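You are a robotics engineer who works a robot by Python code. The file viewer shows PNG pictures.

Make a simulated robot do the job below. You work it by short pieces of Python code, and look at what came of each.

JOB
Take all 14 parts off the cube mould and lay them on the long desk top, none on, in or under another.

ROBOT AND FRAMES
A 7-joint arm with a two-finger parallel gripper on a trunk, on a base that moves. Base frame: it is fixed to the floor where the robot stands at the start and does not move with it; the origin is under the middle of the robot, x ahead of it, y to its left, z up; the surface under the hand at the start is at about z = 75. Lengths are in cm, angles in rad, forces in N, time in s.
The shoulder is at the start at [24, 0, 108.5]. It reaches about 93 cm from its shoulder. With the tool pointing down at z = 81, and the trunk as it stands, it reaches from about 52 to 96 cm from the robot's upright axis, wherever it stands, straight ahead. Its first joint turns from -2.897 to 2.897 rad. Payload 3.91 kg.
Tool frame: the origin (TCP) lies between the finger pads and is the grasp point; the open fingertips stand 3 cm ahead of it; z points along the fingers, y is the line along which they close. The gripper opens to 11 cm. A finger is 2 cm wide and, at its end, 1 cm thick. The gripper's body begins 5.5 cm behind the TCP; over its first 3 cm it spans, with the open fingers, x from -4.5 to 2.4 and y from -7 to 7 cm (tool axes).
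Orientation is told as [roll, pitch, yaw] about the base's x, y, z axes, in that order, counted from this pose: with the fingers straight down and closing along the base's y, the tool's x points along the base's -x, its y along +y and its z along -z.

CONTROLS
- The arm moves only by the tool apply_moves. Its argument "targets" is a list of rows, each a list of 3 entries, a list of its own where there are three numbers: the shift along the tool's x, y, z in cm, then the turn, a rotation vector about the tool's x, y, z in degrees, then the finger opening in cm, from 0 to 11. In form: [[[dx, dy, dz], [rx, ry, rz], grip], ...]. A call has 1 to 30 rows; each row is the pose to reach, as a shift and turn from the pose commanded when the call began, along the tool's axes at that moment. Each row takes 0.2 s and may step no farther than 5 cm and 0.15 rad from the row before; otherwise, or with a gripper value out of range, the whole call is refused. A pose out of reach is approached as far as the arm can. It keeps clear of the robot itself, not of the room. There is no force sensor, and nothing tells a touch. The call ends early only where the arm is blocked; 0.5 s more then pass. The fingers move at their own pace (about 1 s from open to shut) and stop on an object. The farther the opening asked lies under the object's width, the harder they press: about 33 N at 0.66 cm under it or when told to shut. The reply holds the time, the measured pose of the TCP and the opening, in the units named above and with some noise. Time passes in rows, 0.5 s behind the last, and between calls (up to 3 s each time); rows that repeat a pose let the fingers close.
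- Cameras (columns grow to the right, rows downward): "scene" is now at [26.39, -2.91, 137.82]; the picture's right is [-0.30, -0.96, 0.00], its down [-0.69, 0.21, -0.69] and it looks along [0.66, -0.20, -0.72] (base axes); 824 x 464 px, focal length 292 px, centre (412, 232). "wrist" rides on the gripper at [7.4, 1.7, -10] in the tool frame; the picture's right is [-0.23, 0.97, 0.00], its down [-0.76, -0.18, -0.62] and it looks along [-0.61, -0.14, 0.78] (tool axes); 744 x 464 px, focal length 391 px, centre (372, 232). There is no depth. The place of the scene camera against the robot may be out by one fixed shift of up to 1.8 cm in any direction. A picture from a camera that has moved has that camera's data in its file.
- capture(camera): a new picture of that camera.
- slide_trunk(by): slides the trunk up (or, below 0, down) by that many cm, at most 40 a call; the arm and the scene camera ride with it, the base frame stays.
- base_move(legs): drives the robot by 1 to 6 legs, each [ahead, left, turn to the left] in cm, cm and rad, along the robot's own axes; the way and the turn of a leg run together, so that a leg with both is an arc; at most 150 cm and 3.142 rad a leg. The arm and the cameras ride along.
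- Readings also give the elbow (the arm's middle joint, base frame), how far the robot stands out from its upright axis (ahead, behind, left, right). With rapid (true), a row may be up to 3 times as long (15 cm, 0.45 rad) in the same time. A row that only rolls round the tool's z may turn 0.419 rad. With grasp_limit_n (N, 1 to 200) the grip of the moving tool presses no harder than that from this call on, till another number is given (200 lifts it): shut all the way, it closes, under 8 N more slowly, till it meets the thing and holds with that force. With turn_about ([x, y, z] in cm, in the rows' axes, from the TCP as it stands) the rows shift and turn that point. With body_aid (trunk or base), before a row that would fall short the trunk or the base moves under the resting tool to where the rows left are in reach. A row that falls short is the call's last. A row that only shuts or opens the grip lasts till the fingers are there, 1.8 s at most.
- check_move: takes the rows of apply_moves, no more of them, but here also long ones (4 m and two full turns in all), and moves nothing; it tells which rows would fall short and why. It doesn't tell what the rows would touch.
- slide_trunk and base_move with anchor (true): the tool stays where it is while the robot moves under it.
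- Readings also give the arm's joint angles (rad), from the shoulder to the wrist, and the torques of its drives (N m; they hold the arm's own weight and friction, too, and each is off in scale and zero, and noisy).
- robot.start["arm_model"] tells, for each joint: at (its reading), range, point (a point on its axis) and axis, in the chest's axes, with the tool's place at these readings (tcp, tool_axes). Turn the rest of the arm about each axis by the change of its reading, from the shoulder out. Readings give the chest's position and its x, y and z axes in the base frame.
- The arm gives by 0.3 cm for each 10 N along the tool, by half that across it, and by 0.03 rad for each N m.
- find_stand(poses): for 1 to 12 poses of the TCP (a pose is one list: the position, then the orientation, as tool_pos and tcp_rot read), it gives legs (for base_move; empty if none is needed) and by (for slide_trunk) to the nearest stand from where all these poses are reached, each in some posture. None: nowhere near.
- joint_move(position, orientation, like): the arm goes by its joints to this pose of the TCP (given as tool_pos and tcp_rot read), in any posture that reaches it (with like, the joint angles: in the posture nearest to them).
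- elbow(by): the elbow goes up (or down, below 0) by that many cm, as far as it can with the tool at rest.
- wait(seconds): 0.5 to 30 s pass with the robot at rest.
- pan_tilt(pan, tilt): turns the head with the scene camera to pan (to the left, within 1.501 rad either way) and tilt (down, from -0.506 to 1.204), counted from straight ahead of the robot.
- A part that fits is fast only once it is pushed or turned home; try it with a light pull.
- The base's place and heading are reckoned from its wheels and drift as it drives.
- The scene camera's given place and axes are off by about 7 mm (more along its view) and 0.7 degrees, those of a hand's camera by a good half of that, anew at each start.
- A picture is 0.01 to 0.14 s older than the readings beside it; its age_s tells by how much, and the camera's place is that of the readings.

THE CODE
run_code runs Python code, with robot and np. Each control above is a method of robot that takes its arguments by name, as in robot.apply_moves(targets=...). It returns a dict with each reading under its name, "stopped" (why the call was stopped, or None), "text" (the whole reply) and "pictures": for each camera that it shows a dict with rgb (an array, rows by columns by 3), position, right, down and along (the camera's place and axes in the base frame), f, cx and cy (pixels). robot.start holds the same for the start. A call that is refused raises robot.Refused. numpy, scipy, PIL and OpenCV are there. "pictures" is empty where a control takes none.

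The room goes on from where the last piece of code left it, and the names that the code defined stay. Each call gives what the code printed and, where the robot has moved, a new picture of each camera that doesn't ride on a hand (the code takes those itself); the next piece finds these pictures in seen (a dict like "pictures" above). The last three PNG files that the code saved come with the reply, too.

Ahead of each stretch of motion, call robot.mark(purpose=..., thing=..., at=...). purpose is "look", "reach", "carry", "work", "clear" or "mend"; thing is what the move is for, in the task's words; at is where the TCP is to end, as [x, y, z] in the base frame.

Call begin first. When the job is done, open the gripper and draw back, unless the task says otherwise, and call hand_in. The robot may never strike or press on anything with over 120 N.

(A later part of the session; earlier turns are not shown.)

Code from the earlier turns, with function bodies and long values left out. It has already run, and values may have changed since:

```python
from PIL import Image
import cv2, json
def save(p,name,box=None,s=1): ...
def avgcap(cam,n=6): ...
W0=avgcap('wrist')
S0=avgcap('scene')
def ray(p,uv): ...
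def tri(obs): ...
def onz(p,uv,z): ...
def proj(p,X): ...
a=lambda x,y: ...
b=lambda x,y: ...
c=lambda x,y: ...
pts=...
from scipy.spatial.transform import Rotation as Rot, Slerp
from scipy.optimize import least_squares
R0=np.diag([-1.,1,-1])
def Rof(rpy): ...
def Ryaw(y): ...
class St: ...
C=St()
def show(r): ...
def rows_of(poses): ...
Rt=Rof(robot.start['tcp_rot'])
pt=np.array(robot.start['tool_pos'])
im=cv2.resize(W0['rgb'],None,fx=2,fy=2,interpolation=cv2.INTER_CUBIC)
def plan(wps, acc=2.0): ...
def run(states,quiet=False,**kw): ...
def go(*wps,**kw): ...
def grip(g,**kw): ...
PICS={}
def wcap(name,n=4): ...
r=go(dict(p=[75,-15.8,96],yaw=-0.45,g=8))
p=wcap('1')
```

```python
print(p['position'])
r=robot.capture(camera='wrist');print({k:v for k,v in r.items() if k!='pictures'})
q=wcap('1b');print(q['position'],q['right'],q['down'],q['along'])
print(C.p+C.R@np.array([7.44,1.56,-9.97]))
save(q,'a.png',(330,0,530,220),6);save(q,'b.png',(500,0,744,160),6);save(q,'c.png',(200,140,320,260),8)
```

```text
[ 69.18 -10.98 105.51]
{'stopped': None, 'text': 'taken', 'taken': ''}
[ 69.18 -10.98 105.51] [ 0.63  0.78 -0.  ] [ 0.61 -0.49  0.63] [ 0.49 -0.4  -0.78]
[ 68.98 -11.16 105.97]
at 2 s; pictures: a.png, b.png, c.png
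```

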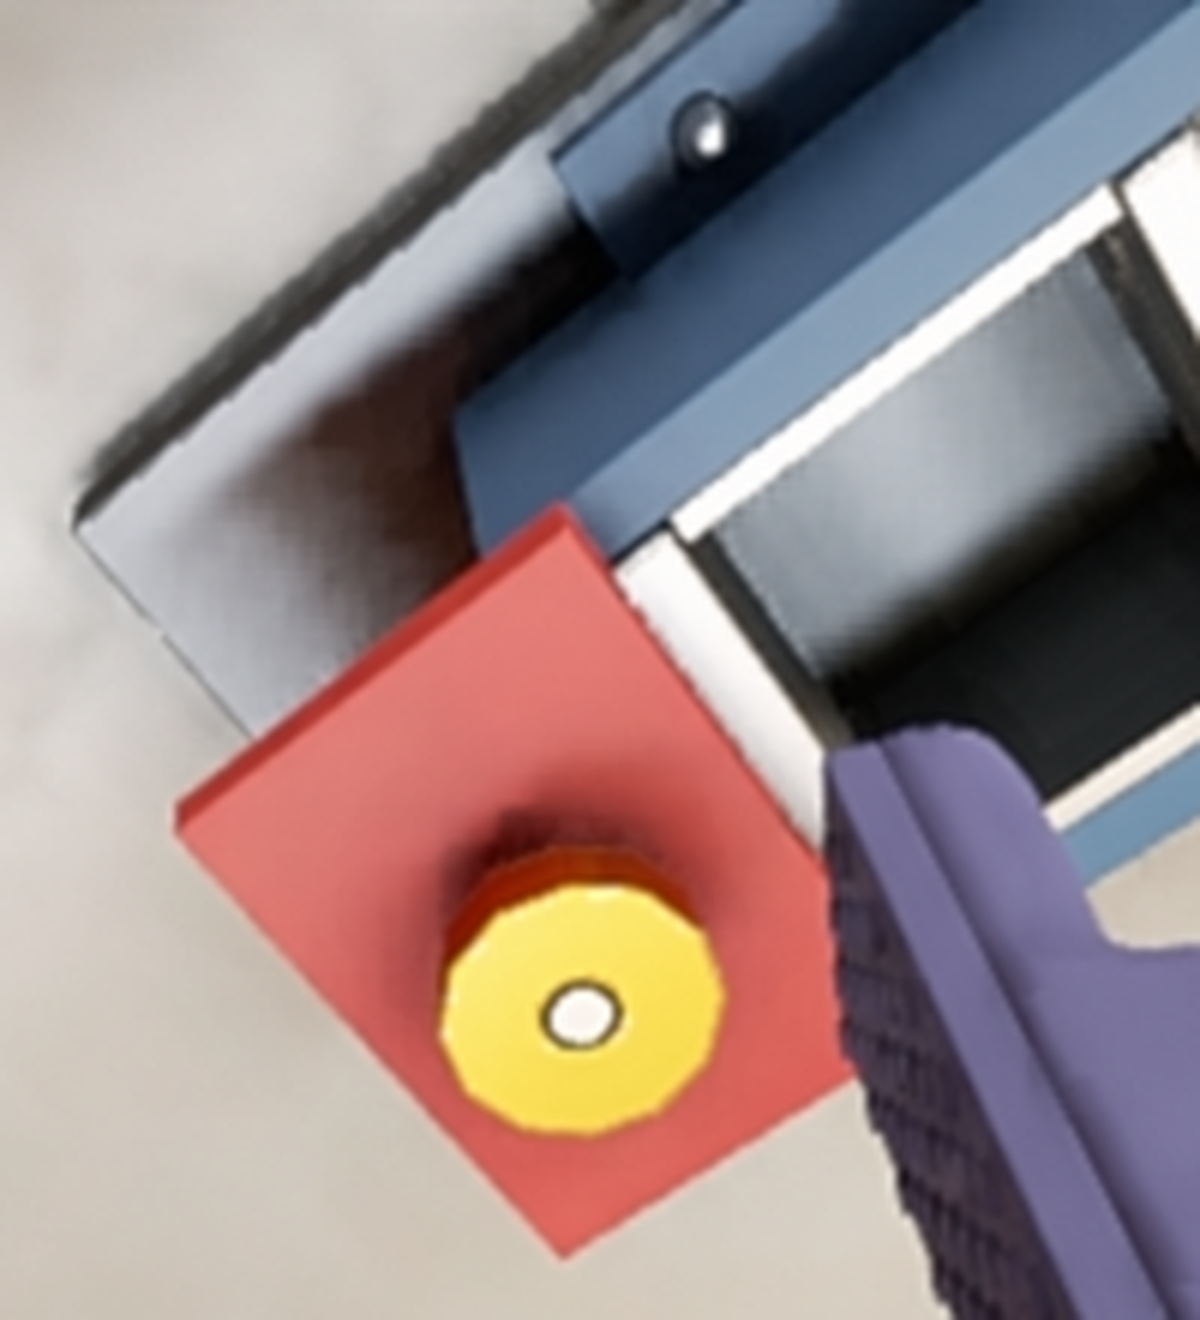

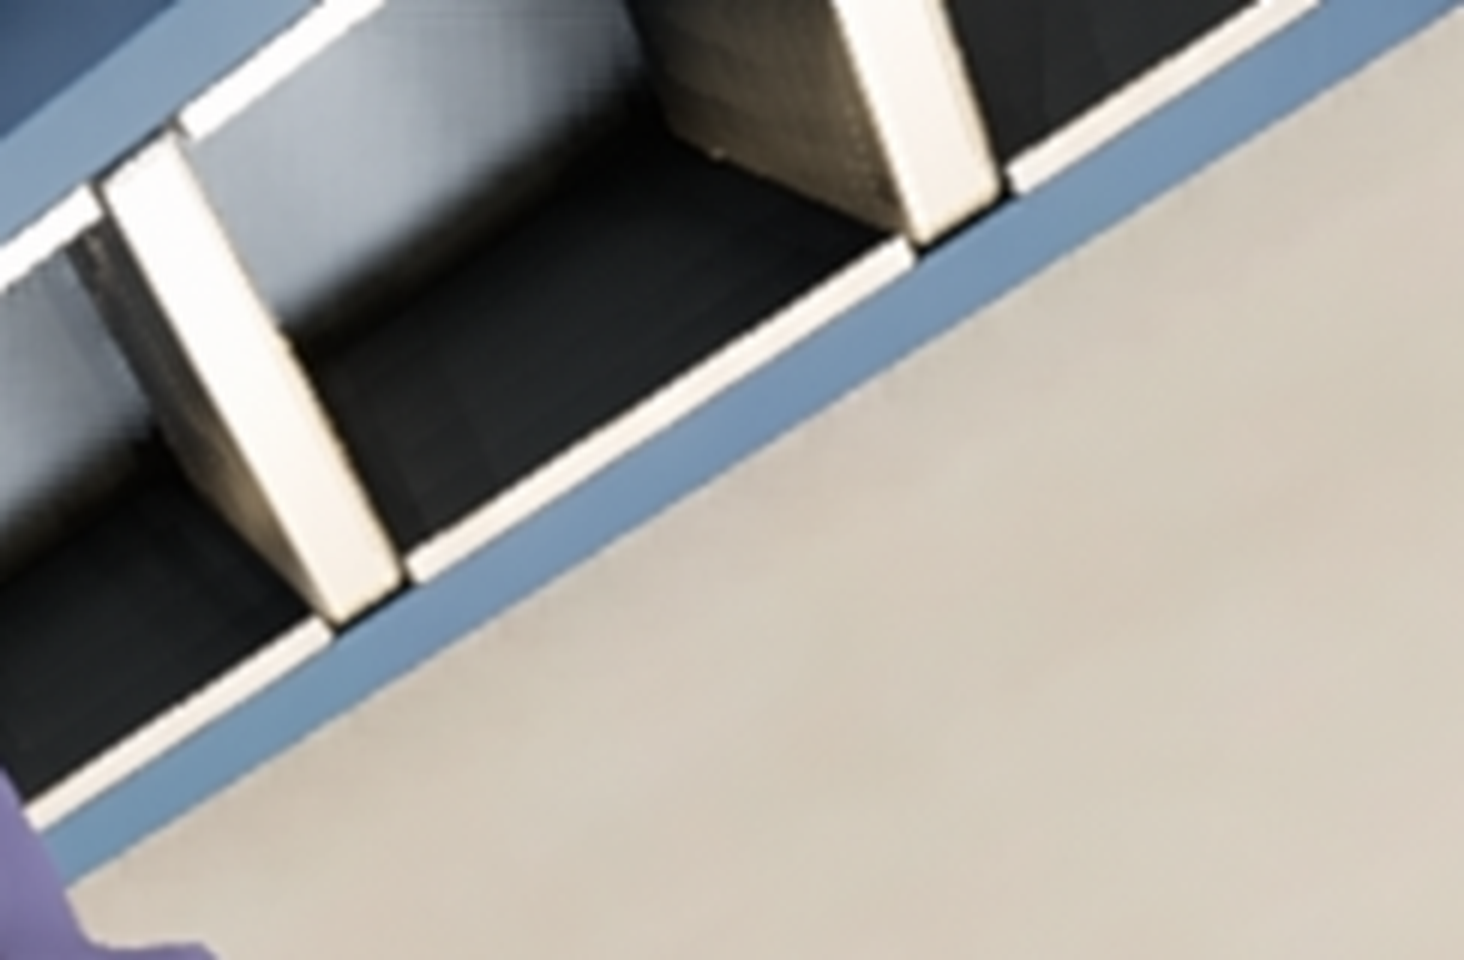

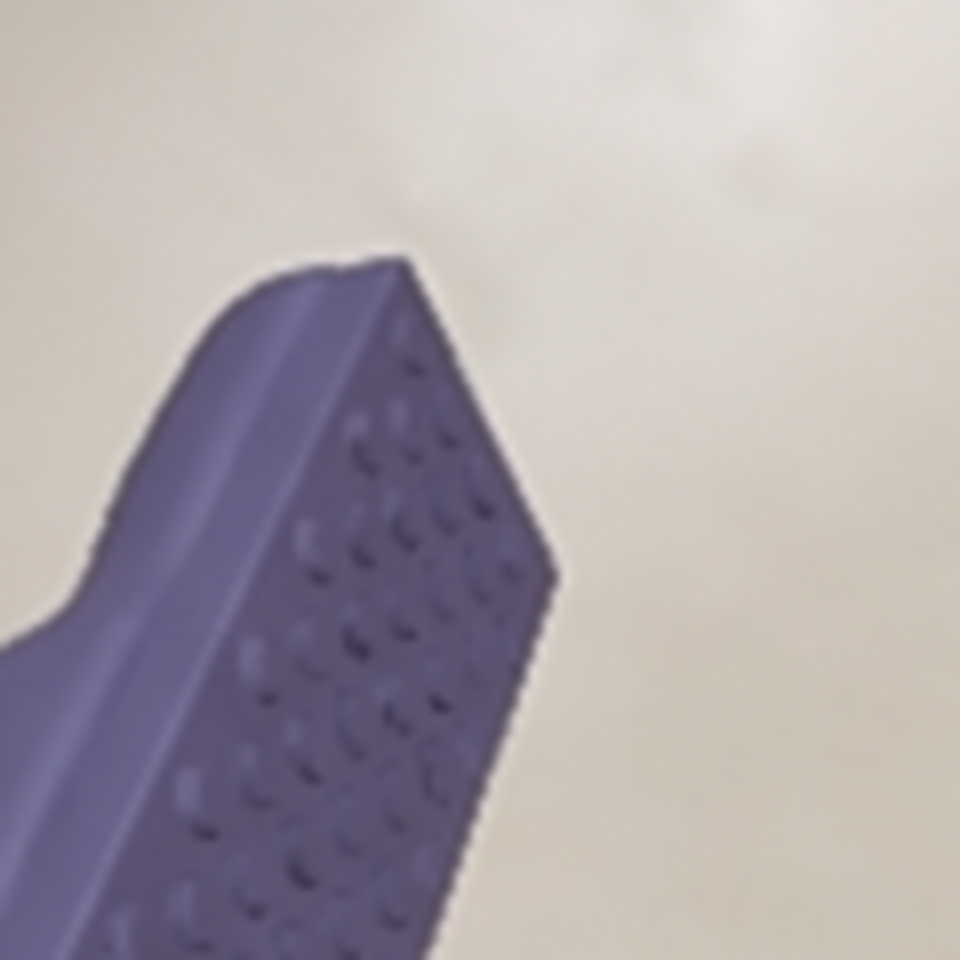

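```python
r=robot.wait(seconds=0.5);C.last=r;show(r)
q2=wcap('1c');print(q2['position'],q2['right'],q2['down'],q2['along'])
Rt=Rof(r['tcp_rot']);print(Rt.T@(q2['position']-np.array(r['tool_pos'])))
g=lambda p:cv2.cvtColor(p['rgb'],cv2.COLOR_RGB2GRAY).astype(np.float32)[0:110,340:660]
print(cv2.phaseCorrelate(g(q),g(q2)),cv2.phaseCorrelate(g(p),g(q)))
```

```text
t 2.0 pos [75.09, -15.76, 95.67] rot [-0.003, -0.006, -0.45] w 8.01 stopped None 
  q [-0.541, 1.73, 1.524, 1.658, 1.408, 1.595, 2.47] tq [0.01, 17.95, -9.52, 0.42, -0.02, 0.07, 0.04] chest [14.05, -0.05, 108.63] elbow [55.99, 15.18, 114.16] | cmd [ 75.  -15.8  96. ]
[ 69.26 -10.89 105.65] [ 0.63  0.78 -0.  ] [ 0.61 -0.49  0.63] [ 0.49 -0.4  -0.78]
[  7.31   1.82 -10.03]
((-0.7408372000547558, -0.025020079841020504), 1.0432812501986821) ((0.0005621043077610466, -0.00898972204013404), 0.9932889651258786)
at 2 s; pictures: scene
```

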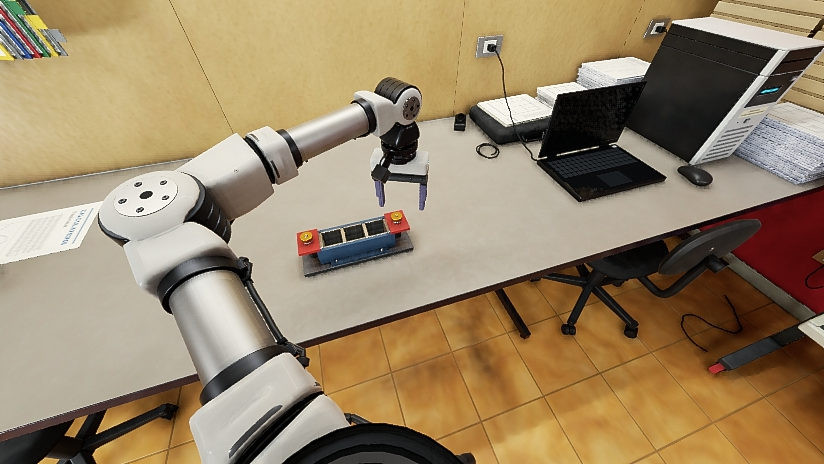

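```python
cam_t0=np.array([7.4,1.7,-10.]);M=np.array([[-0.2267,0.974,0],[-0.761,-0.177,-0.6243],[-0.608,-0.1415,0.781]]).T
U,_,Vt=np.linalg.svd(M);cam_R0=U@Vt
F=391.4
OBS={};FING=[]
def ob(pic,org,s,**kw):
    for k,v in kw.items(): OBS.setdefault(k,{})[pic]=(org[0]+v[0]/s,org[1]+v[1]/s)
def fob(pic,org,s,sx,sy,v): FING.append((pic,sx,sy,(org[0]+v[0]/s,org[1]+v[1]/s)))
ob('0',(350,110),8,nutA=(396,924),cA_no=(124,640),cA_ni=(545,553),cA_fo=(256,1087),bA_n=(78,292),footA=(604,213),wallbotA=(437,352),p2_nA=(1017,488),p2_nB=(1082,478),p2_fA=(1046,846),p2_fB=(1110,836))
ob('1b',(330,0),6,nutA=(581,1014),cA_no=(175,830),cA_ni=(570,522),cA_fo=(563,1260),bA_n=(75,530),footA=(550,160),wallbotA=(455,413))
ob('1b',(500,0),6,p2_nA=(104,185),p2_nB=(172,130),p2_fA=(340,625),p2_fB=(402,580))
fob('0',(130,160),8,1,-1,(677,153));fob('0',(130,160),8,-1,-1,(850,468));fob('0',(490,100),8,1,1,(165,132));fob('0',(490,100),8,-1,1,(170,540))
fob('1b',(200,140),8,1,-1,(405,257));fob('1b',(200,140),8,-1,-1,(558,577));fob('1b',(330,0),6,1,1,(828,757))
def camof(tp,tR,ct,cR):
    Rc=tR@cR;return dict(position=tp+tR@ct,right=Rc[:,0],down=Rc[:,1],along=Rc[:,2],f=F,cx=372.,cy=232.)
CAL=St();CAL.t=cam_t0.copy();CAL.R=cam_R0.copy();PT={};POSE={}
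def cam(name):
    p=PICS[name];tp,tR=POSE.get(name,(p['meas'][0],Rof(p['meas'][1])))
    d=camof(tp,tR,CAL.t,CAL.R);d['rgb']=p['rgb'];return d
def BA(verbose=True):
    names=[k for k in OBS if len(OBS[k])>1];pics=sorted({p for k in names for p in OBS[k]})
    X0=[tri([(cam(p),uv) for p,uv in OBS[k].items()])[0] for k in names]
    x0=np.r_[np.zeros(6),1,3,0,np.zeros(6*len(pics)),np.ravel(X0)]
    def un(x):
        ct=cam_t0+x[:3];cR=Rot.from_rotvec(x[3:6]).as_matrix()@cam_R0
        ps={p:(PICS[p]['meas'][0]+x[9+6*i:12+6*i],Rot.from_rotvec(x[12+6*i:15+6*i]).as_matrix()@Rof(PICS[p]['meas'][1])) for i,p in enumerate(pics)}
        return ct,cR,ps,x[9+6*len(pics):].reshape(-1,3)
    def res(x):
        ct,cR,ps,X=un(x);r=[x[:3]/0.4,x[3:6]/0.008,[(x[6]-1)/0.05,(x[7]-3)/0.08,x[8]/0.08]]
        for i in range(len(pics)): r+= [x[9+6*i:12+6*i]/0.04,x[12+6*i:15+6*i]/0.002]
        cs={p:camof(*ps[p],ct,cR) for p in pics}
        for k,Xk in zip(names,X):
            for p,uv in OBS[k].items(): r.append((proj(cs[p],Xk)-uv)/0.5)
        c0=camof(np.zeros(3),np.eye(3),ct,cR)
        for p,sx,sy,uv in FING: r.append((proj(c0,[sx*x[6],sy*(PICS[p]['w']/2+x[8]),x[7]])-uv)/0.6)
        return np.concatenate(r)
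    s=least_squares(res,x0,loss='soft_l1',f_scale=2)
    CAL.t,CAL.R,ps,X=un(s.x);POSE.update(ps);sd=np.sqrt(np.diag(np.linalg.inv(s.jac.T@s.jac)))
    print('cam dt',s.x[:3],sd[:3],'drot deg',np.degrees(s.x[3:6]),'finger',s.x[6:9],'cost',round(s.cost,1),len(s.fun)-len(x0))
    for i,(k,Xk) in enumerate(zip(names,X)):
        PT[k]=Xk
        if verbose: print(k,Xk,sd[9+6*len(pics)+3*i:][:3],[round(float(np.linalg.norm(proj(cam(p),Xk)-uv)),1) for p,uv in OBS[k].items()])
BA()
```

```text
cam dt [-0.13  0.4  -0.1 ] [0.1  0.08 0.15] drot deg [ 0.06  0.07 -0.3 ] finger [0.99 3.   0.1 ] cost 7.2 25
nutA [ 81.26 -15.82  83.88] [0.2  0.11 0.36] [0.0, 0.0]
cA_no [ 77.61 -18.42  82.06] [0.13 0.12 0.31] [0.1, 0.0]
cA_ni [ 77.52 -13.23  82.1 ] [0.14 0.09 0.35] [0.0, 0.0]
cA_fo [ 84.97 -18.33  82.1 ] [0.27 0.14 0.41] [0.0, 0.0]
bA_n [ 75.75 -18.72  76.25] [0.14 0.13 0.36] [0.2, 0.2]
footA [ 75.85 -11.75  76.94] [0.14 0.11 0.39] [0.1, 0.1]
wallbotA [ 77.46 -14.17  76.66] [0.15 0.11 0.41] [0.0, 0.0]
p2_nA [78.52 -7.47 81.07] [0.18 0.12 0.42] [0.4, 0.2]
p2_nB [78.37 -6.79 81.36] [0.17 0.12 0.42] [0.2, 0.1]
p2_fA [83.94 -7.42 81.19] [0.37 0.14 0.62] [0.5, 0.2]
p2_fB [83.59 -6.78 81.69] [0.36 0.15 0.61] [0.4, 0.2]
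at 2 s; pictures: none, as the robot has not moved
```

```python
r=go(dict(p=[81.17,-15.85,89.3],yaw=-0.75,g=5.5))
print([l for l in r['text'].split('\n') if 'allow' in l])
p=wcap('2');save(p,'a.png',None,2);save(p,'b.png',(260,0,500,220),6)
```

```text
t 3.3 pos [81.35, -15.73, 89.26] rot [0.001, -0.002, -0.75] w 5.55 stopped None 
  q [-0.436, 1.634, 1.611, 1.408, 1.503, 1.539, 2.922] tq [0.15, 19.61, -9.08, 0.66, 0.06, -0.04, 0.03] chest [14.05, -0.05, 108.63] elbow [58.14, 11.92, 110.43] | cmd [ 81.17 -15.85  89.3 ]
["joints allow a turn about the tool's z of: [0.0, -5.934]"]
at 3 s; pictures: scene, a.png, b.png
```

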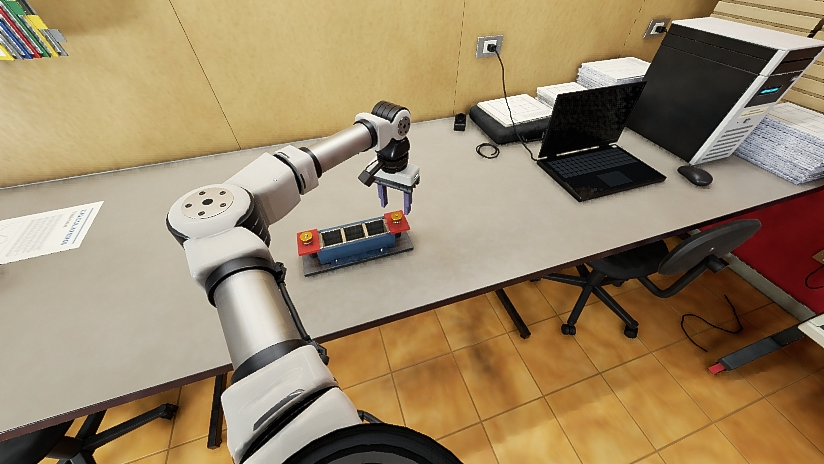

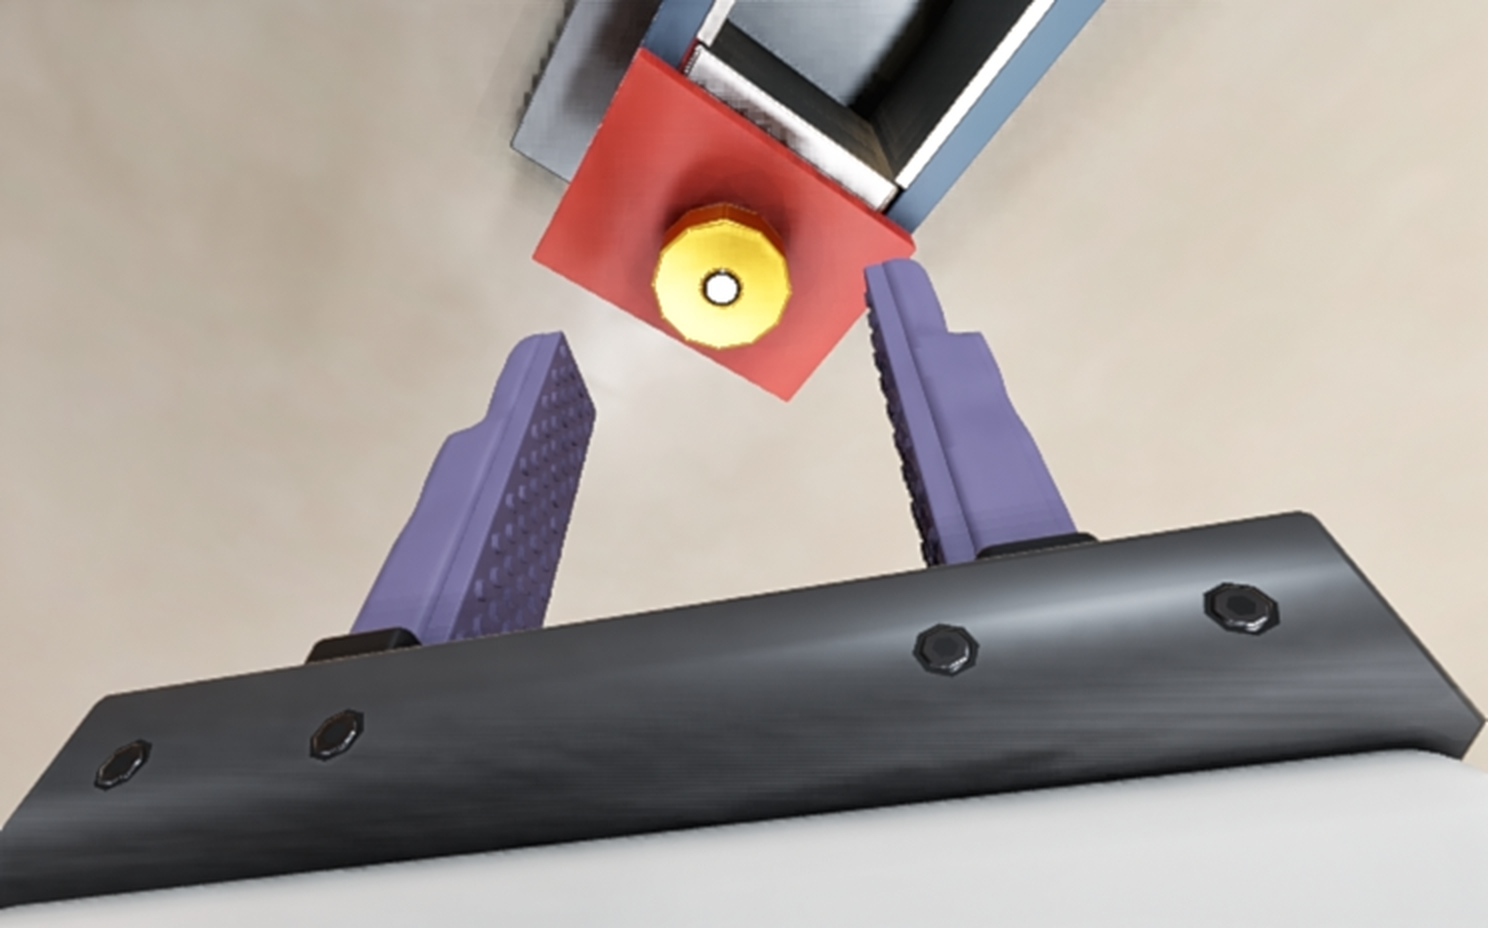

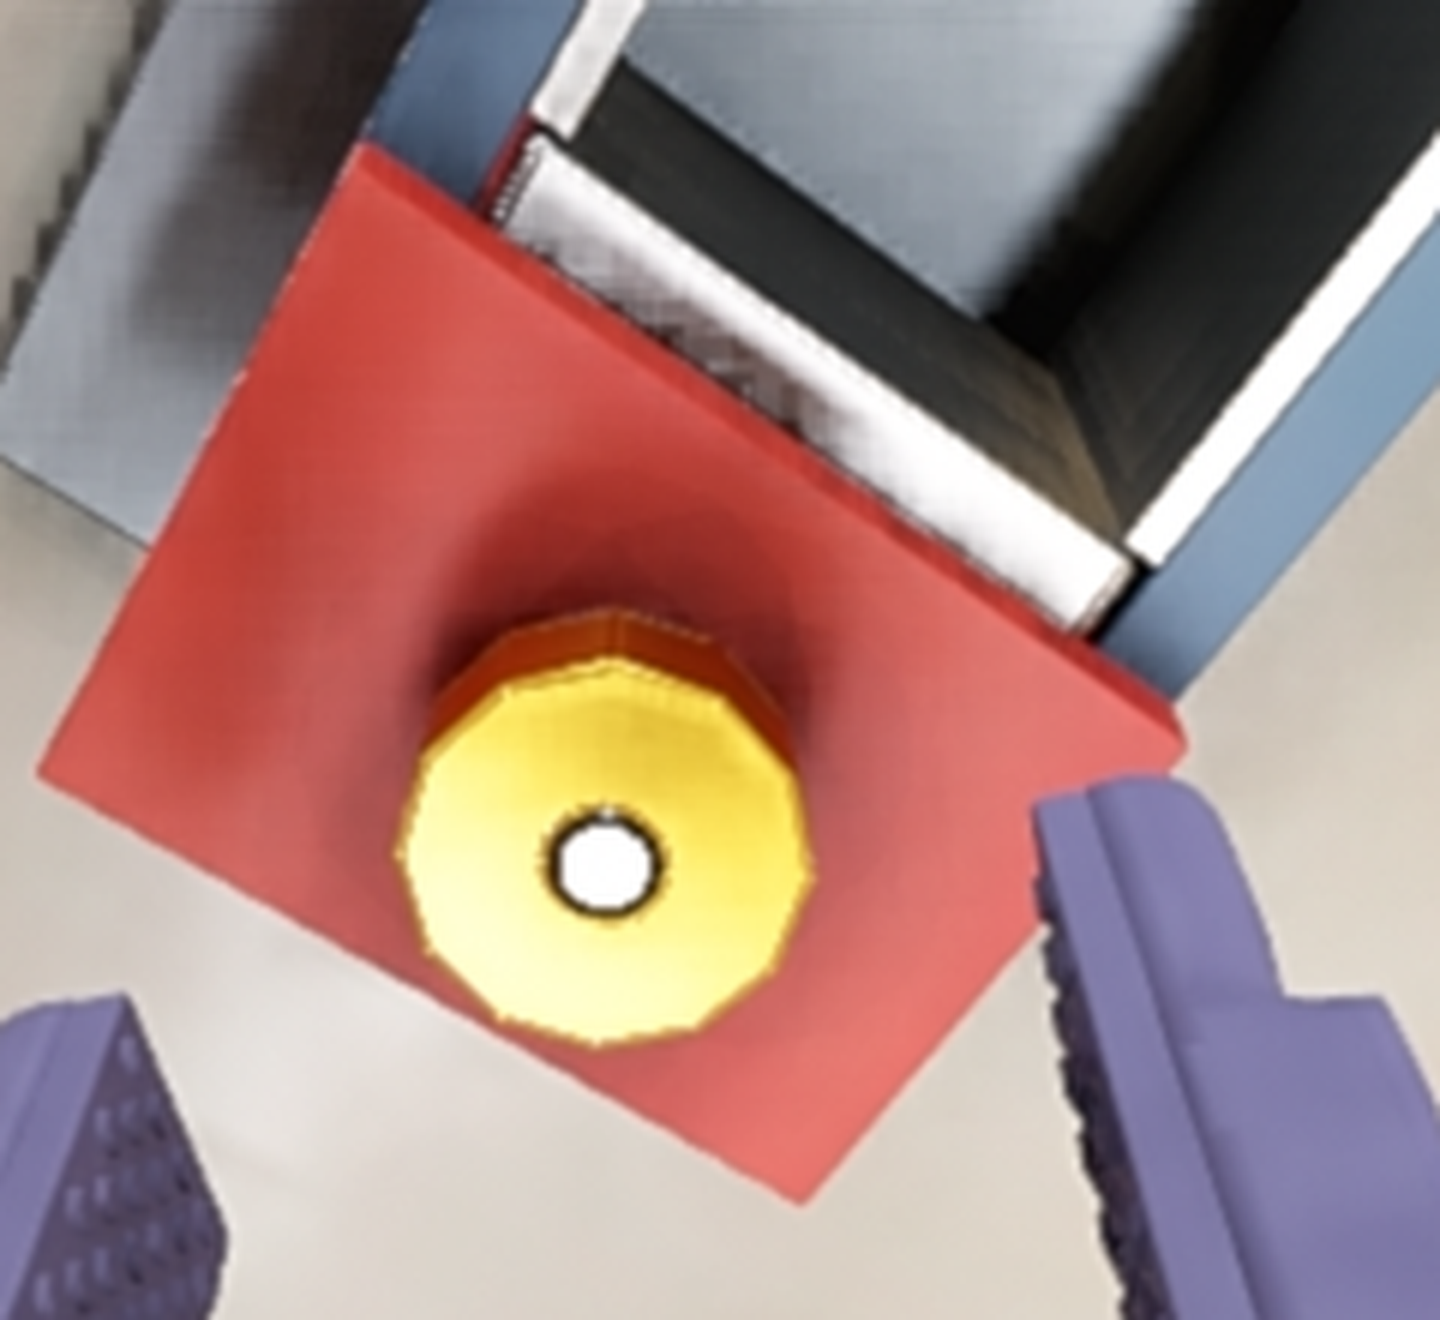

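```python
ob('2',(260,0),6,nutA=(605,866),cA_no=(37,773),cA_ni=(352,166),cA_fo=(803,1206),cA_fi=(1189,748),bA_n=(-18,445))
ob('0',(350,110),8,cA_fi=(632,1015))
fob('2',(260,0),6,1,-1,(125,993));fob('2',(260,0),6,-1,-1,(229,1238));fob('2',(260,0),6,1,1,(1033,805))
del OBS['bA_n']['2']
BA()
c2=cam('2');N=PT['nutA']
for v in [(612,657),(722,690),(793,772),(815,877),(775,968),(695,1030),(597,1047),(500,1020),(425,950),(397,855),(422,760),(503,688)]:
    X=onz(c2,(260+v[0]/6,v[1]/6),N[2])-N;print(round(np.hypot(*X[:2]),2),round(np.degrees(np.arctan2(X[1],X[0])),1),end='; ')
top=onz(c2,(260+612/6,657/6),N[2])
print([ (dz,(proj(c2,top-[0,0,dz])-[260,0])*6) for dz in (0.6,0.8,1.0,1.2)])
for nm in ('0',):
    print('nutB',onz(cam('0'),b(985,943),N[2]))
```

```text
cam dt [-0.18  0.43 -0.08] [0.07 0.06 0.11] drot deg [ 0.16  0.2  -0.25] finger [0.98 3.   0.09] cost 9.7 40
nutA [ 81.37 -15.87  83.62] [0.07 0.08 0.2 ] [0.1, 0.2, 0.1]
cA_no [ 77.67 -18.49  81.83] [0.05 0.08 0.17] [0.1, 0.2, 0.2]
cA_ni [ 77.59 -13.28  81.85] [0.05 0.06 0.19] [0.2, 0.3, 0.2]
cA_fo [ 85.1  -18.41  81.8 ] [0.1  0.1  0.24] [0.1, 0.2, 0.1]
bA_n [ 75.77 -18.78  76.05] [0.11 0.1  0.3 ] [0.2, 0.2]
footA [ 75.87 -11.78  76.72] [0.11 0.07 0.32] [0.1, 0.0]
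wallbotA [ 77.49 -14.22  76.43] [0.12 0.08 0.34] [0.0, 0.0]
p2_nA [78.58 -7.46 80.82] [0.14 0.08 0.36] [0.5, 0.2]
p2_nB [78.44 -6.79 81.11] [0.14 0.08 0.36] [0.0, 0.0]
p2_fA [84.09 -7.41 80.87] [0.32 0.1  0.54] [0.6, 0.3]
p2_fB [83.74 -6.76 81.36] [0.31 0.11 0.52] [0.3, 0.2]
cA_fi [ 85.08 -13.23  81.71] [0.13 0.08 0.3 ] [0.1, 0.2]
1.56 121.4; 1.57 92.1; 1.53 62.7; 1.53 31.2; 1.5 1.1; 1.51 -29.7; 1.5 -59.1; 1.51 -88.7; 1.51 -119.3; 1.51 -149.2; 1.51 -178.4; 1.5 151.1; [(0.6, array([613.89, 624.77])), (0.8, array([614.5 , 614.43])), (1.0, array([615.1 , 604.28])), (1.2, array([615.68, 594.31]))]
nutB [81.1   7.52 83.62]
at 3 s; pictures: none, as the robot has not moved
```

```python
print(POSE['2'][0]-C.p)
robot.mark(purpose='reach',thing='right thumb nut of the cube mould',at=[81.37,-15.87,85.5])
r=go(dict(p=[81.22,-15.96,85.6],yaw=-0.75,g=4.2,v=2))
p=wcap('3');save(p,'b.png',(260,60,500,280),6)
c3=cam('3');print(proj(c3,PT['nutA']),(proj(c3,PT['nutA'])-[260,60])*6)
```

```text
[ 0.18  0.12 -0.03]
t 4.3 pos [81.29, -15.82, 85.51] rot [-0.001, 0.0, -0.75] w 4.19 stopped None 
  q [-0.431, 1.585, 1.653, 1.407, 1.541, 1.492, 2.918] tq [0.56, 19.45, -9.49, 0.74, 0.06, 0.01, 0.11] chest [14.05, -0.05, 108.63] elbow [58.13, 11.75, 109.03] | cmd [ 81.22 -15.96  85.6 ]
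[361.11 190.37] [606.65 782.22]
at 4 s; pictures: scene, b.png
```

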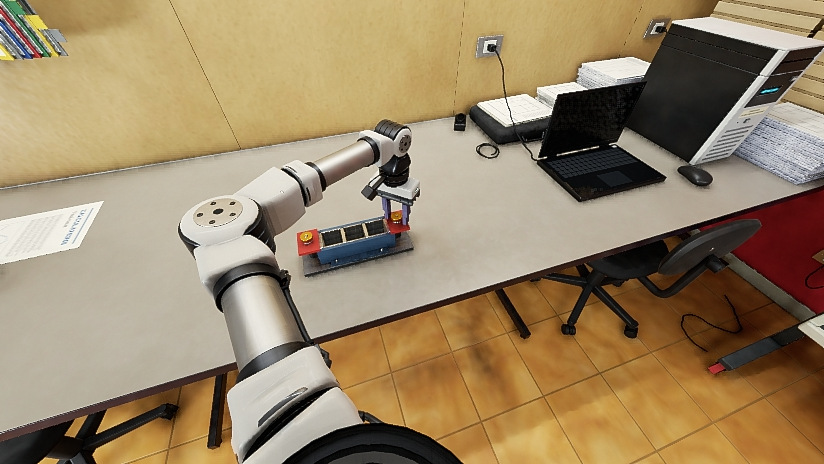

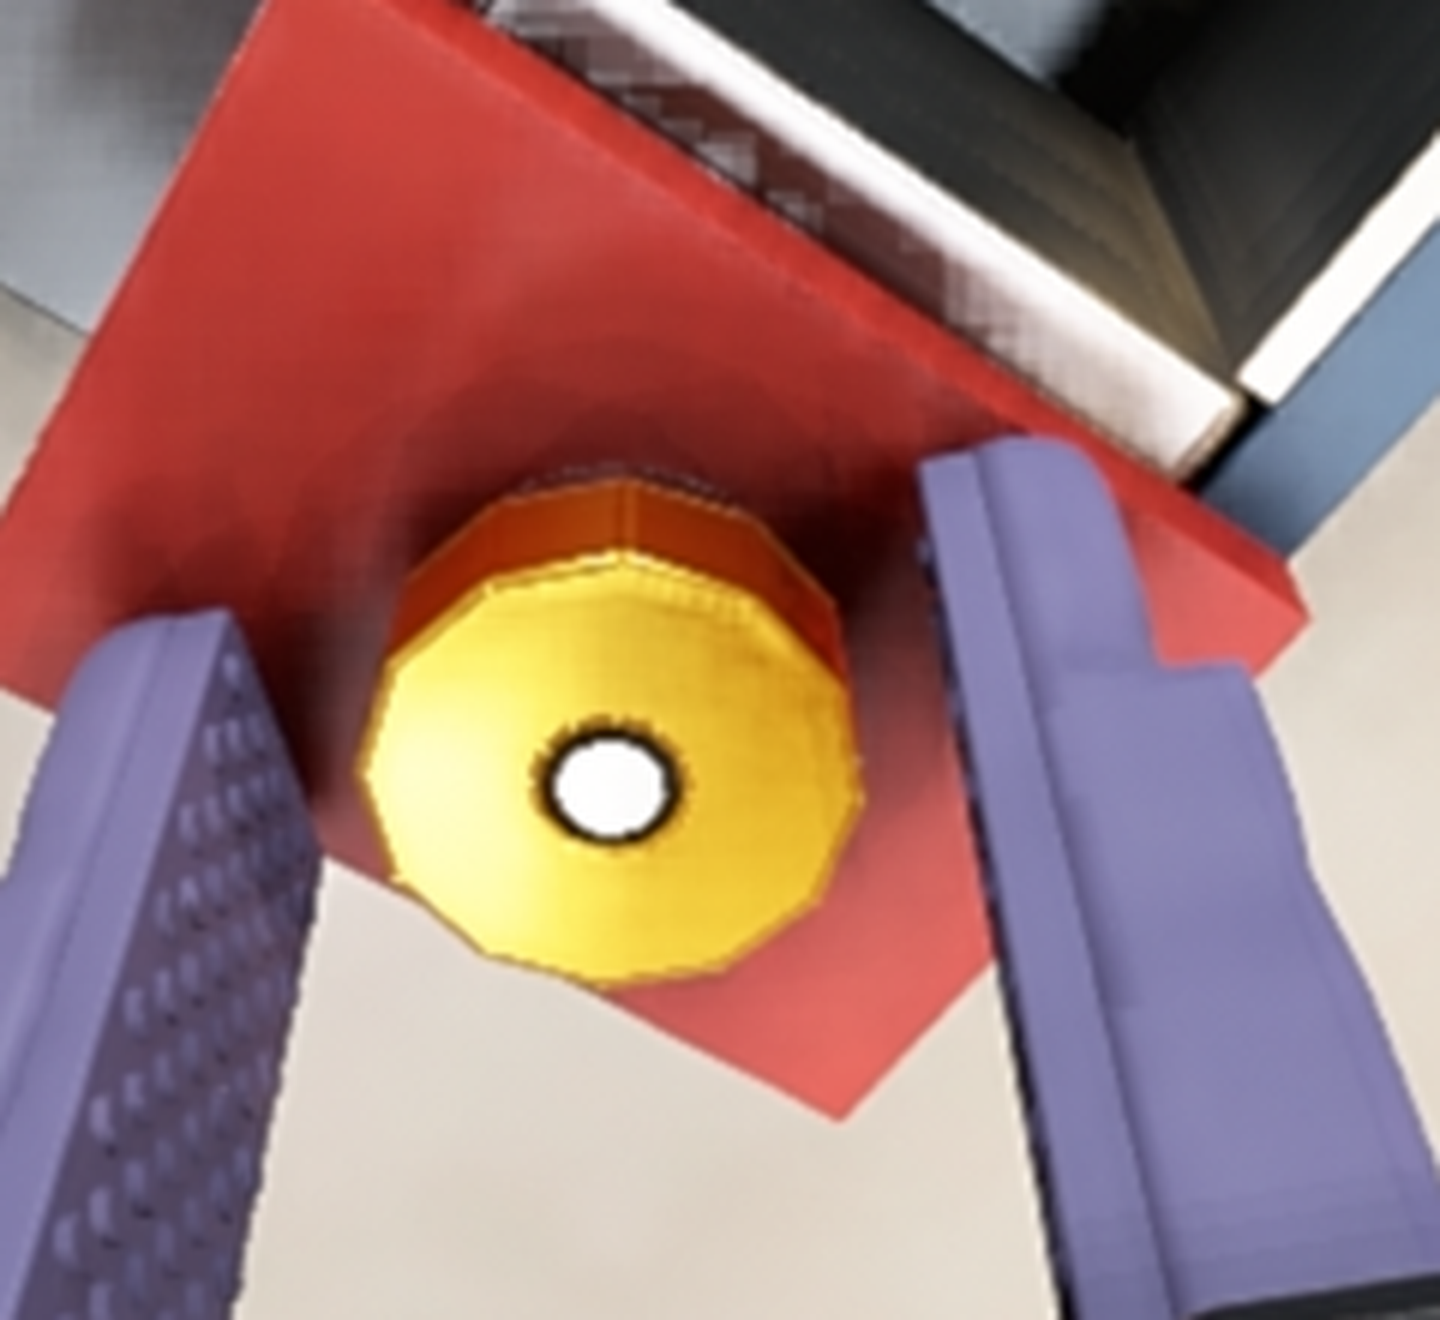

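```python
ob('3',(260,60),6,nutA=(610,787),cA_fo=(842,1123),cA_fi=(1311,618))
fob('3',(260,60),6,1,-1,(226,607));fob('3',(260,60),6,1,1,(918,463))
BA(False);print(PT['nutA'],PT['cA_fo'],POSE['3'][0])
def roll(dyaw,dz=0,g=None,first=(0.15,0.3),last=(0.2,),mx=0.41,**kw):
    s=np.sign(dyaw);A=abs(dyaw);mid=A-sum(first)-sum(last);n=max(0,int(np.ceil(mid/mx)))
    st=list(first)+[mid/n]*n+list(last) if n>0 else [A/3]*3
    cum=np.cumsum(st)
    return run(np.array([np.r_[C.p+[0,0,dz*c/A],0,0,C.e[2]+s*c,C.g if g is None else g] for c in cum]),**kw)
robot.mark(purpose='work',thing='right thumb nut: unscrew it',at=[81.37,-15.87,85.6])
grip(0)
roll(1.5,dz=0.03,first=(0.08,0.15,0.25))
p=wcap('4');save(p,'b.png',(200,0,560,300),4)
```

```text
cam dt [-0.17  0.42 -0.06] [0.06 0.05 0.1 ] drot deg [ 0.14  0.12 -0.25] finger [0.98 3.   0.08] cost 11.2 50
[ 81.37 -15.86  83.67] [ 85.11 -18.4   81.86] [ 81.28 -15.83  85.5 ]
t 5.6 pos [81.24, -15.85, 85.55] rot [-0.001, 0.0, -0.749] w 2.83 stopped None 
  q [-0.431, 1.587, 1.655, 1.407, 1.543, 1.491, 2.918] tq [1.22, 18.78, -9.48, 2.25, -0.64, 0.12, 0.04] chest [14.06, -0.04, 108.62] elbow [58.13, 11.75, 109.03] | cmd [ 81.22 -15.96  85.6 ]
t 7.4 pos [81.24, -15.81, 85.58] rot [0.001, -0.005, 0.746] w 2.83 stopped None 
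  q [-0.431, 1.606, 1.676, 1.408, 1.524, 1.475, 1.421] tq [1.66, 20.06, -10.15, 1.99, -0.91, -0.05, 0.06] chest [14.08, -0.05, 108.62] elbow [58.12, 11.59, 109.42] | cmd [ 81.22 -15.96  85.63]
at 7 s; pictures: scene, b.png
```

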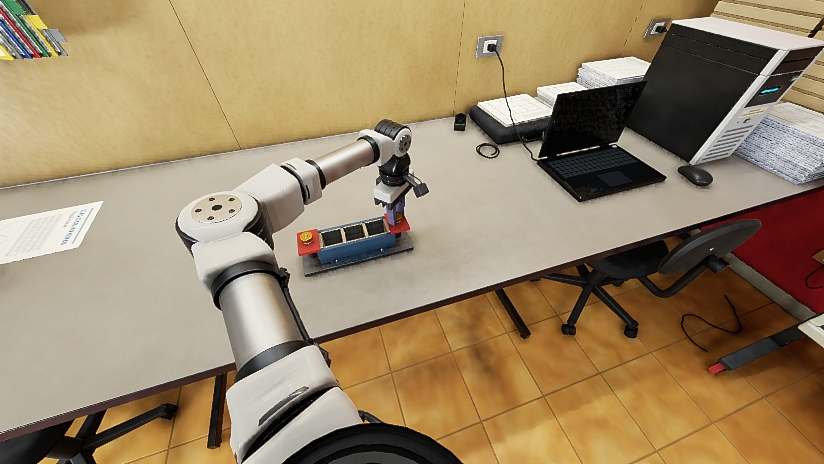

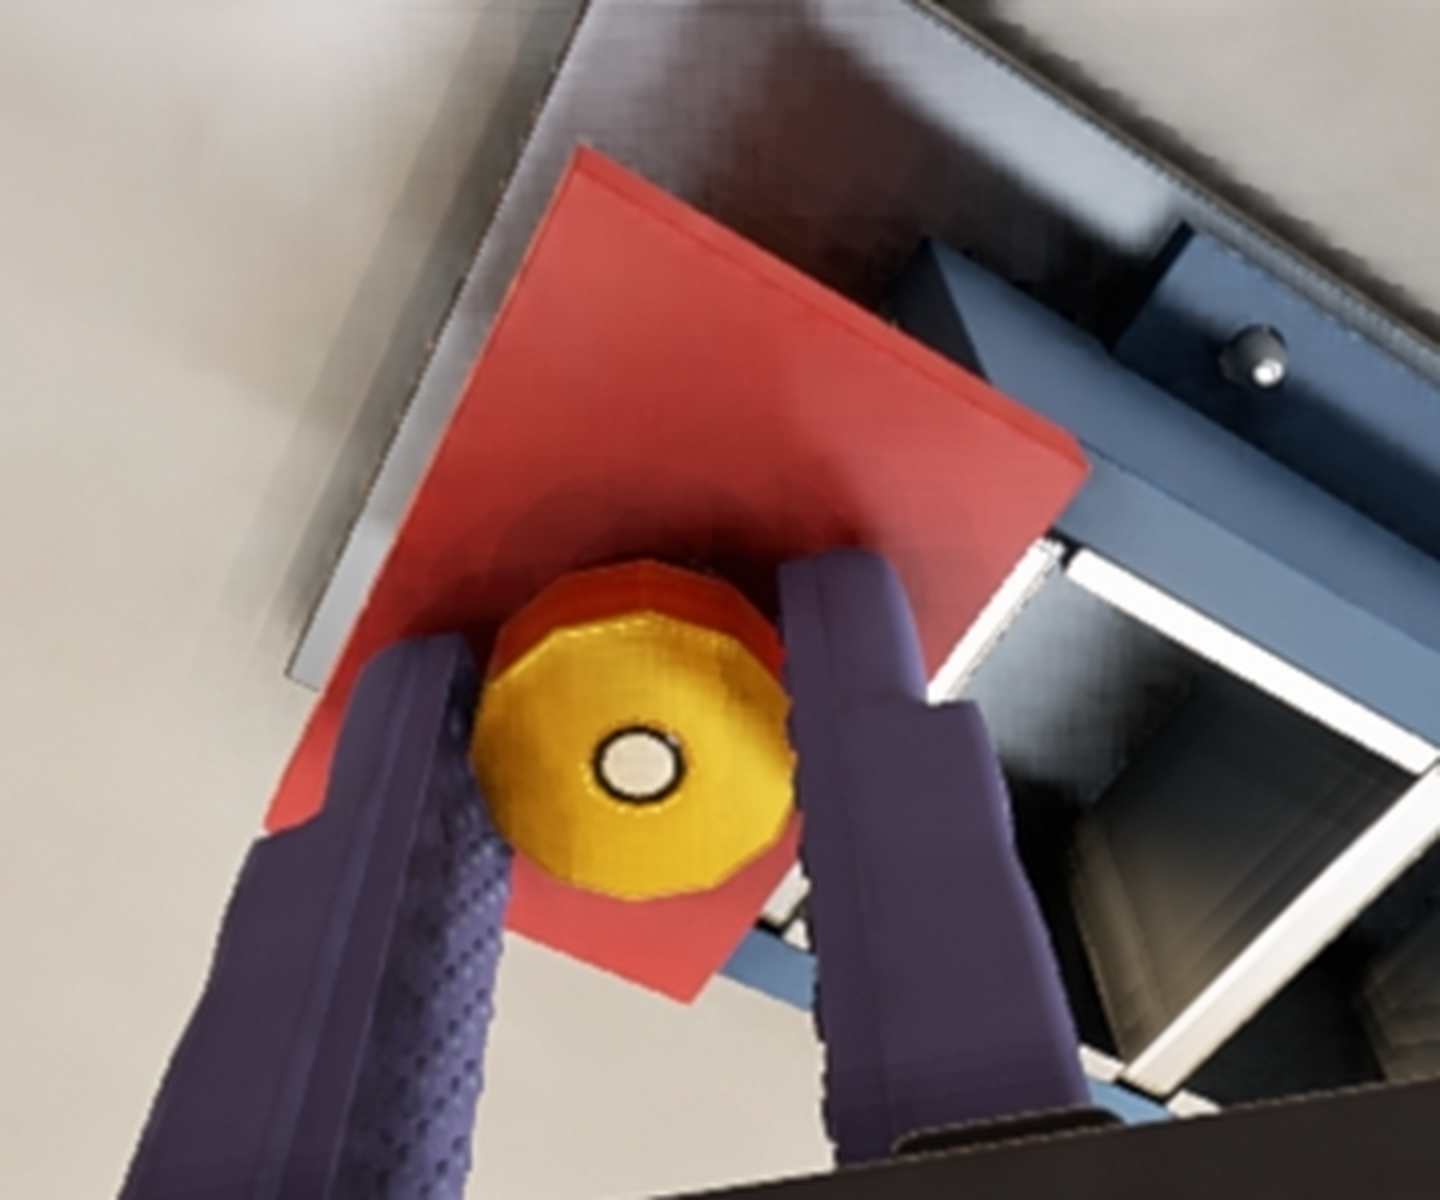

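```python
ob('4',(200,0),4,cA_no=(578,166),cA_ni=(1092,468),cA_fi=(692,1004),footA=(1192,232),wallbotA=(932,238))
roll(4.26,dz=0.11)
p=wcap('5');save(p,'b.png',(200,0,560,300),4)
BA()
```

```text
t 10.1 pos [81.31, -15.82, 85.57] rot [0.0, -0.001, -1.272] w 2.83 stopped None 
  q [-0.422, 1.653, 1.737, 1.405, 1.459, 1.422, -2.836] tq [1.85, 20.42, -9.91, 0.41, -0.15, -0.77, 0.08] chest [14.04, -0.06, 108.73] elbow [58.44, 11.91, 110.96] | cmd [ 81.22 -15.96  85.74]
cam dt [-0.17  0.39 -0.07] [0.05 0.04 0.1 ] drot deg [ 0.02  0.15 -0.3 ] finger [0.98 3.   0.08] cost 13.9 60
nutA [ 81.32 -15.81  83.75] [0.04 0.05 0.13] [0.1, 0.2, 0.3, 0.1]
cA_no [ 77.66 -18.43  81.9 ] [0.04 0.03 0.11] [0.2, 0.2, 0.2, 0.1]
cA_ni [ 77.57 -13.24  81.97] [0.04 0.03 0.11] [0.2, 0.3, 0.5, 0.3]
cA_fo [ 85.04 -18.33  81.95] [0.07 0.06 0.15] [0.1, 0.2, 0.3, 0.1]
bA_n [ 75.8  -18.72  76.08] [0.09 0.08 0.27] [0.2, 0.2]
footA [ 75.96 -11.72  76.66] [0.05 0.04 0.14] [0.1, 0.5, 0.3]
wallbotA [ 77.55 -14.18  76.37] [0.05 0.04 0.16] [0.2, 0.1, 0.1]
p2_nA [78.59 -7.43 80.9 ] [0.13 0.06 0.31] [0.4, 0.2]
p2_nB [78.45 -6.76 81.19] [0.13 0.07 0.31] [0.1, 0.1]
p2_fA [84.09 -7.38 80.96] [0.3  0.08 0.47] [0.5, 0.3]
p2_fB [83.74 -6.73 81.45] [0.29 0.09 0.46] [0.4, 0.2]
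cA_fi [ 84.96 -13.15  81.98] [0.05 0.03 0.12] [0.3, 0.4, 0.2, 0.1]
at 10 s; pictures: scene, b.png
```

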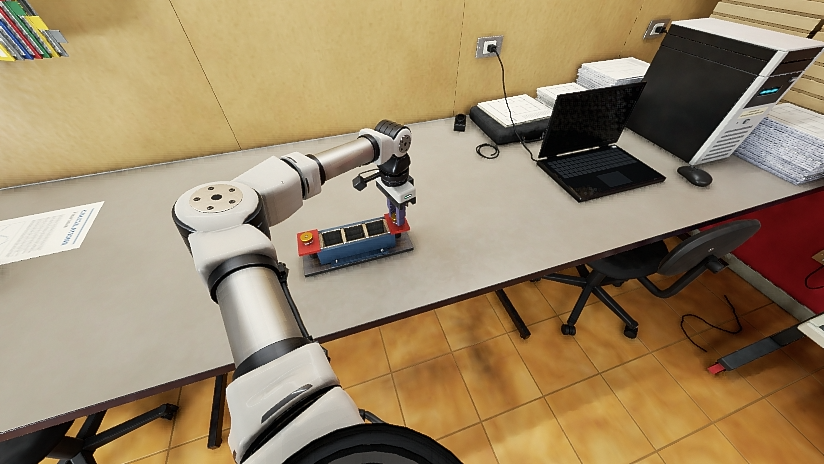

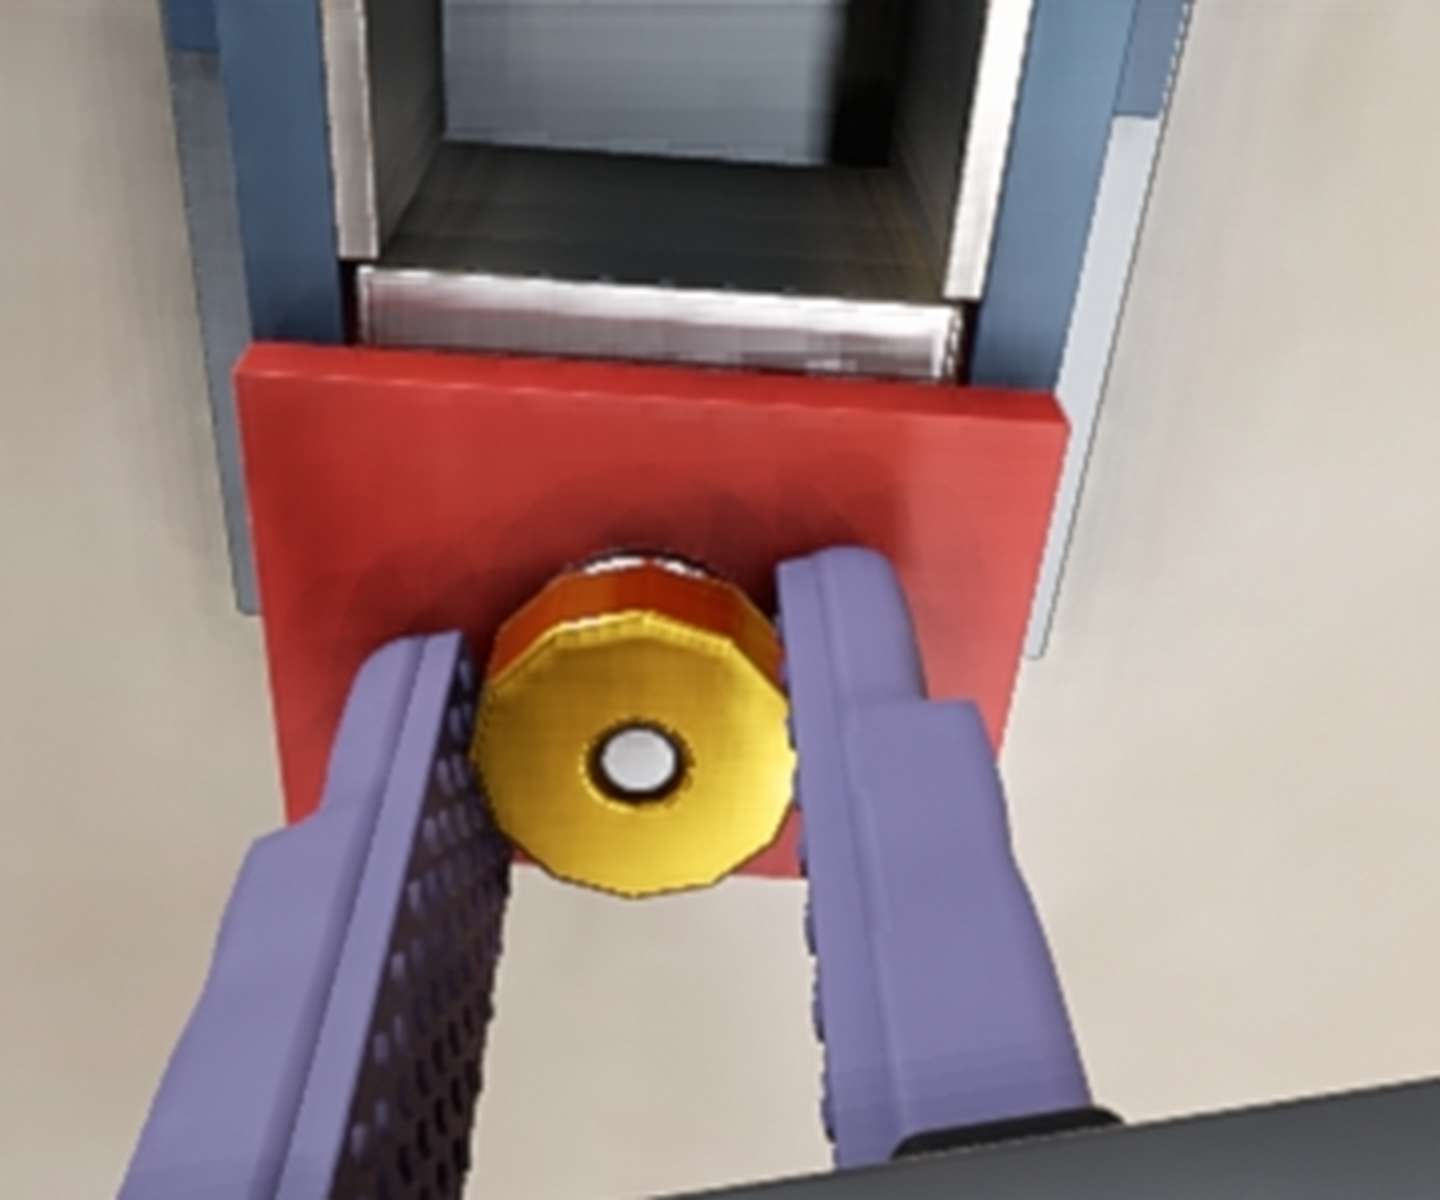

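```python
def rollrows(p,y0,dyaw,g,dz=0,first=(0.25,),last=(0.2,),mx=0.415,zf=None):
    s=np.sign(dyaw);A=abs(dyaw);mid=A-sum(first)-sum(last);n=int(np.ceil(mid/mx))
    cum=np.cumsum(list(first)+[mid/n]*n+list(last))
    return [np.r_[p+[0,0,dz*c/A if zf is None else zf(c/A)],0,0,y0+s*c,g] for c in cum]
def yellow(p,box=(300,120,420,240)):
    im=p['rgb'][box[1]:box[3],box[0]:box[2]].astype(float)
    m=((im[...,1]>0.62*im[...,0])&(im[...,2]<0.62*im[...,1]+0)&(im[...,0]>90)).astype(np.uint8)
    n,l,st,ce=cv2.connectedComponentsWithStats(m);i=1+np.argmax(st[1:,4])
    h=cv2.convexHull(np.argwhere(l==i)[:,::-1].astype(np.int32));mo=cv2.moments(h)
    return np.array([mo['m10']/mo['m00']+box[0]+.5,mo['m01']/mo['m00']+box[1]+.5]),mo['m00']
def stroke(name,xy,z,y0,A=5.76,rise=0.12,bias=0.25):
    p1=np.r_[xy,z]
    st=[np.r_[C.p,C.e,3.9]]+rollrows(C.p.copy(),C.e[2],y0-C.e[2],3.9,dz=z-C.p[2])
    for k,s in enumerate(st[1:]): s[:2]+=(np.array(xy)-C.p[:2])*(k+1)/(len(st)-1)
    r=run(np.array(st),quiet=True);z0=r['tool_pos'];pa=wcap(name+'a',2)
    st=[np.r_[C.p,C.e,0]]+rollrows(C.p.copy(),y0,A,0,zf=lambda u:rise*u+bias*u)
    r=run(np.array(st),quiet=True);pb=wcap(name+'b',2)
    print(name,'t',r['t'],'open at',z0,'nut px',yellow(pa)[0],'| end',r['tool_pos'],'cmd z %.2f'%C.p[2],'w',r['width'],'nut px',yellow(pb)[0],'q',r['joint angles'],'tq',r['joint torques'])
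    return pa,pb
print(yellow(PICS['3']),yellow(PICS['4']),yellow(PICS['5']))
pa,pb=stroke('A2',[81.22,-15.95],85.74,-0.75)
save(pa,'a.png',(200,0,560,300),4);save(pb,'b.png',(200,0,560,300),4)
```

```text
(array([361.57, 188.52]), 4614.5) (array([361.15, 189.25]), 4068.0) (array([359.12, 188.53]), 4409.5)
A2 t 18.2 open at [81.23, -16.05, 85.65] nut px [364.3  187.01] | end [81.32, -15.85, 85.68] cmd z 86.11 w 2.81 nut px [359.13 188.08] q [-0.424, 1.653, 1.735, 1.41, 1.463, 1.419, -2.841] tq [2.02, 23.37, -12.35, 1.25, -0.92, 0.16, 0.07]
at 18 s; pictures: scene, a.png, b.png
```

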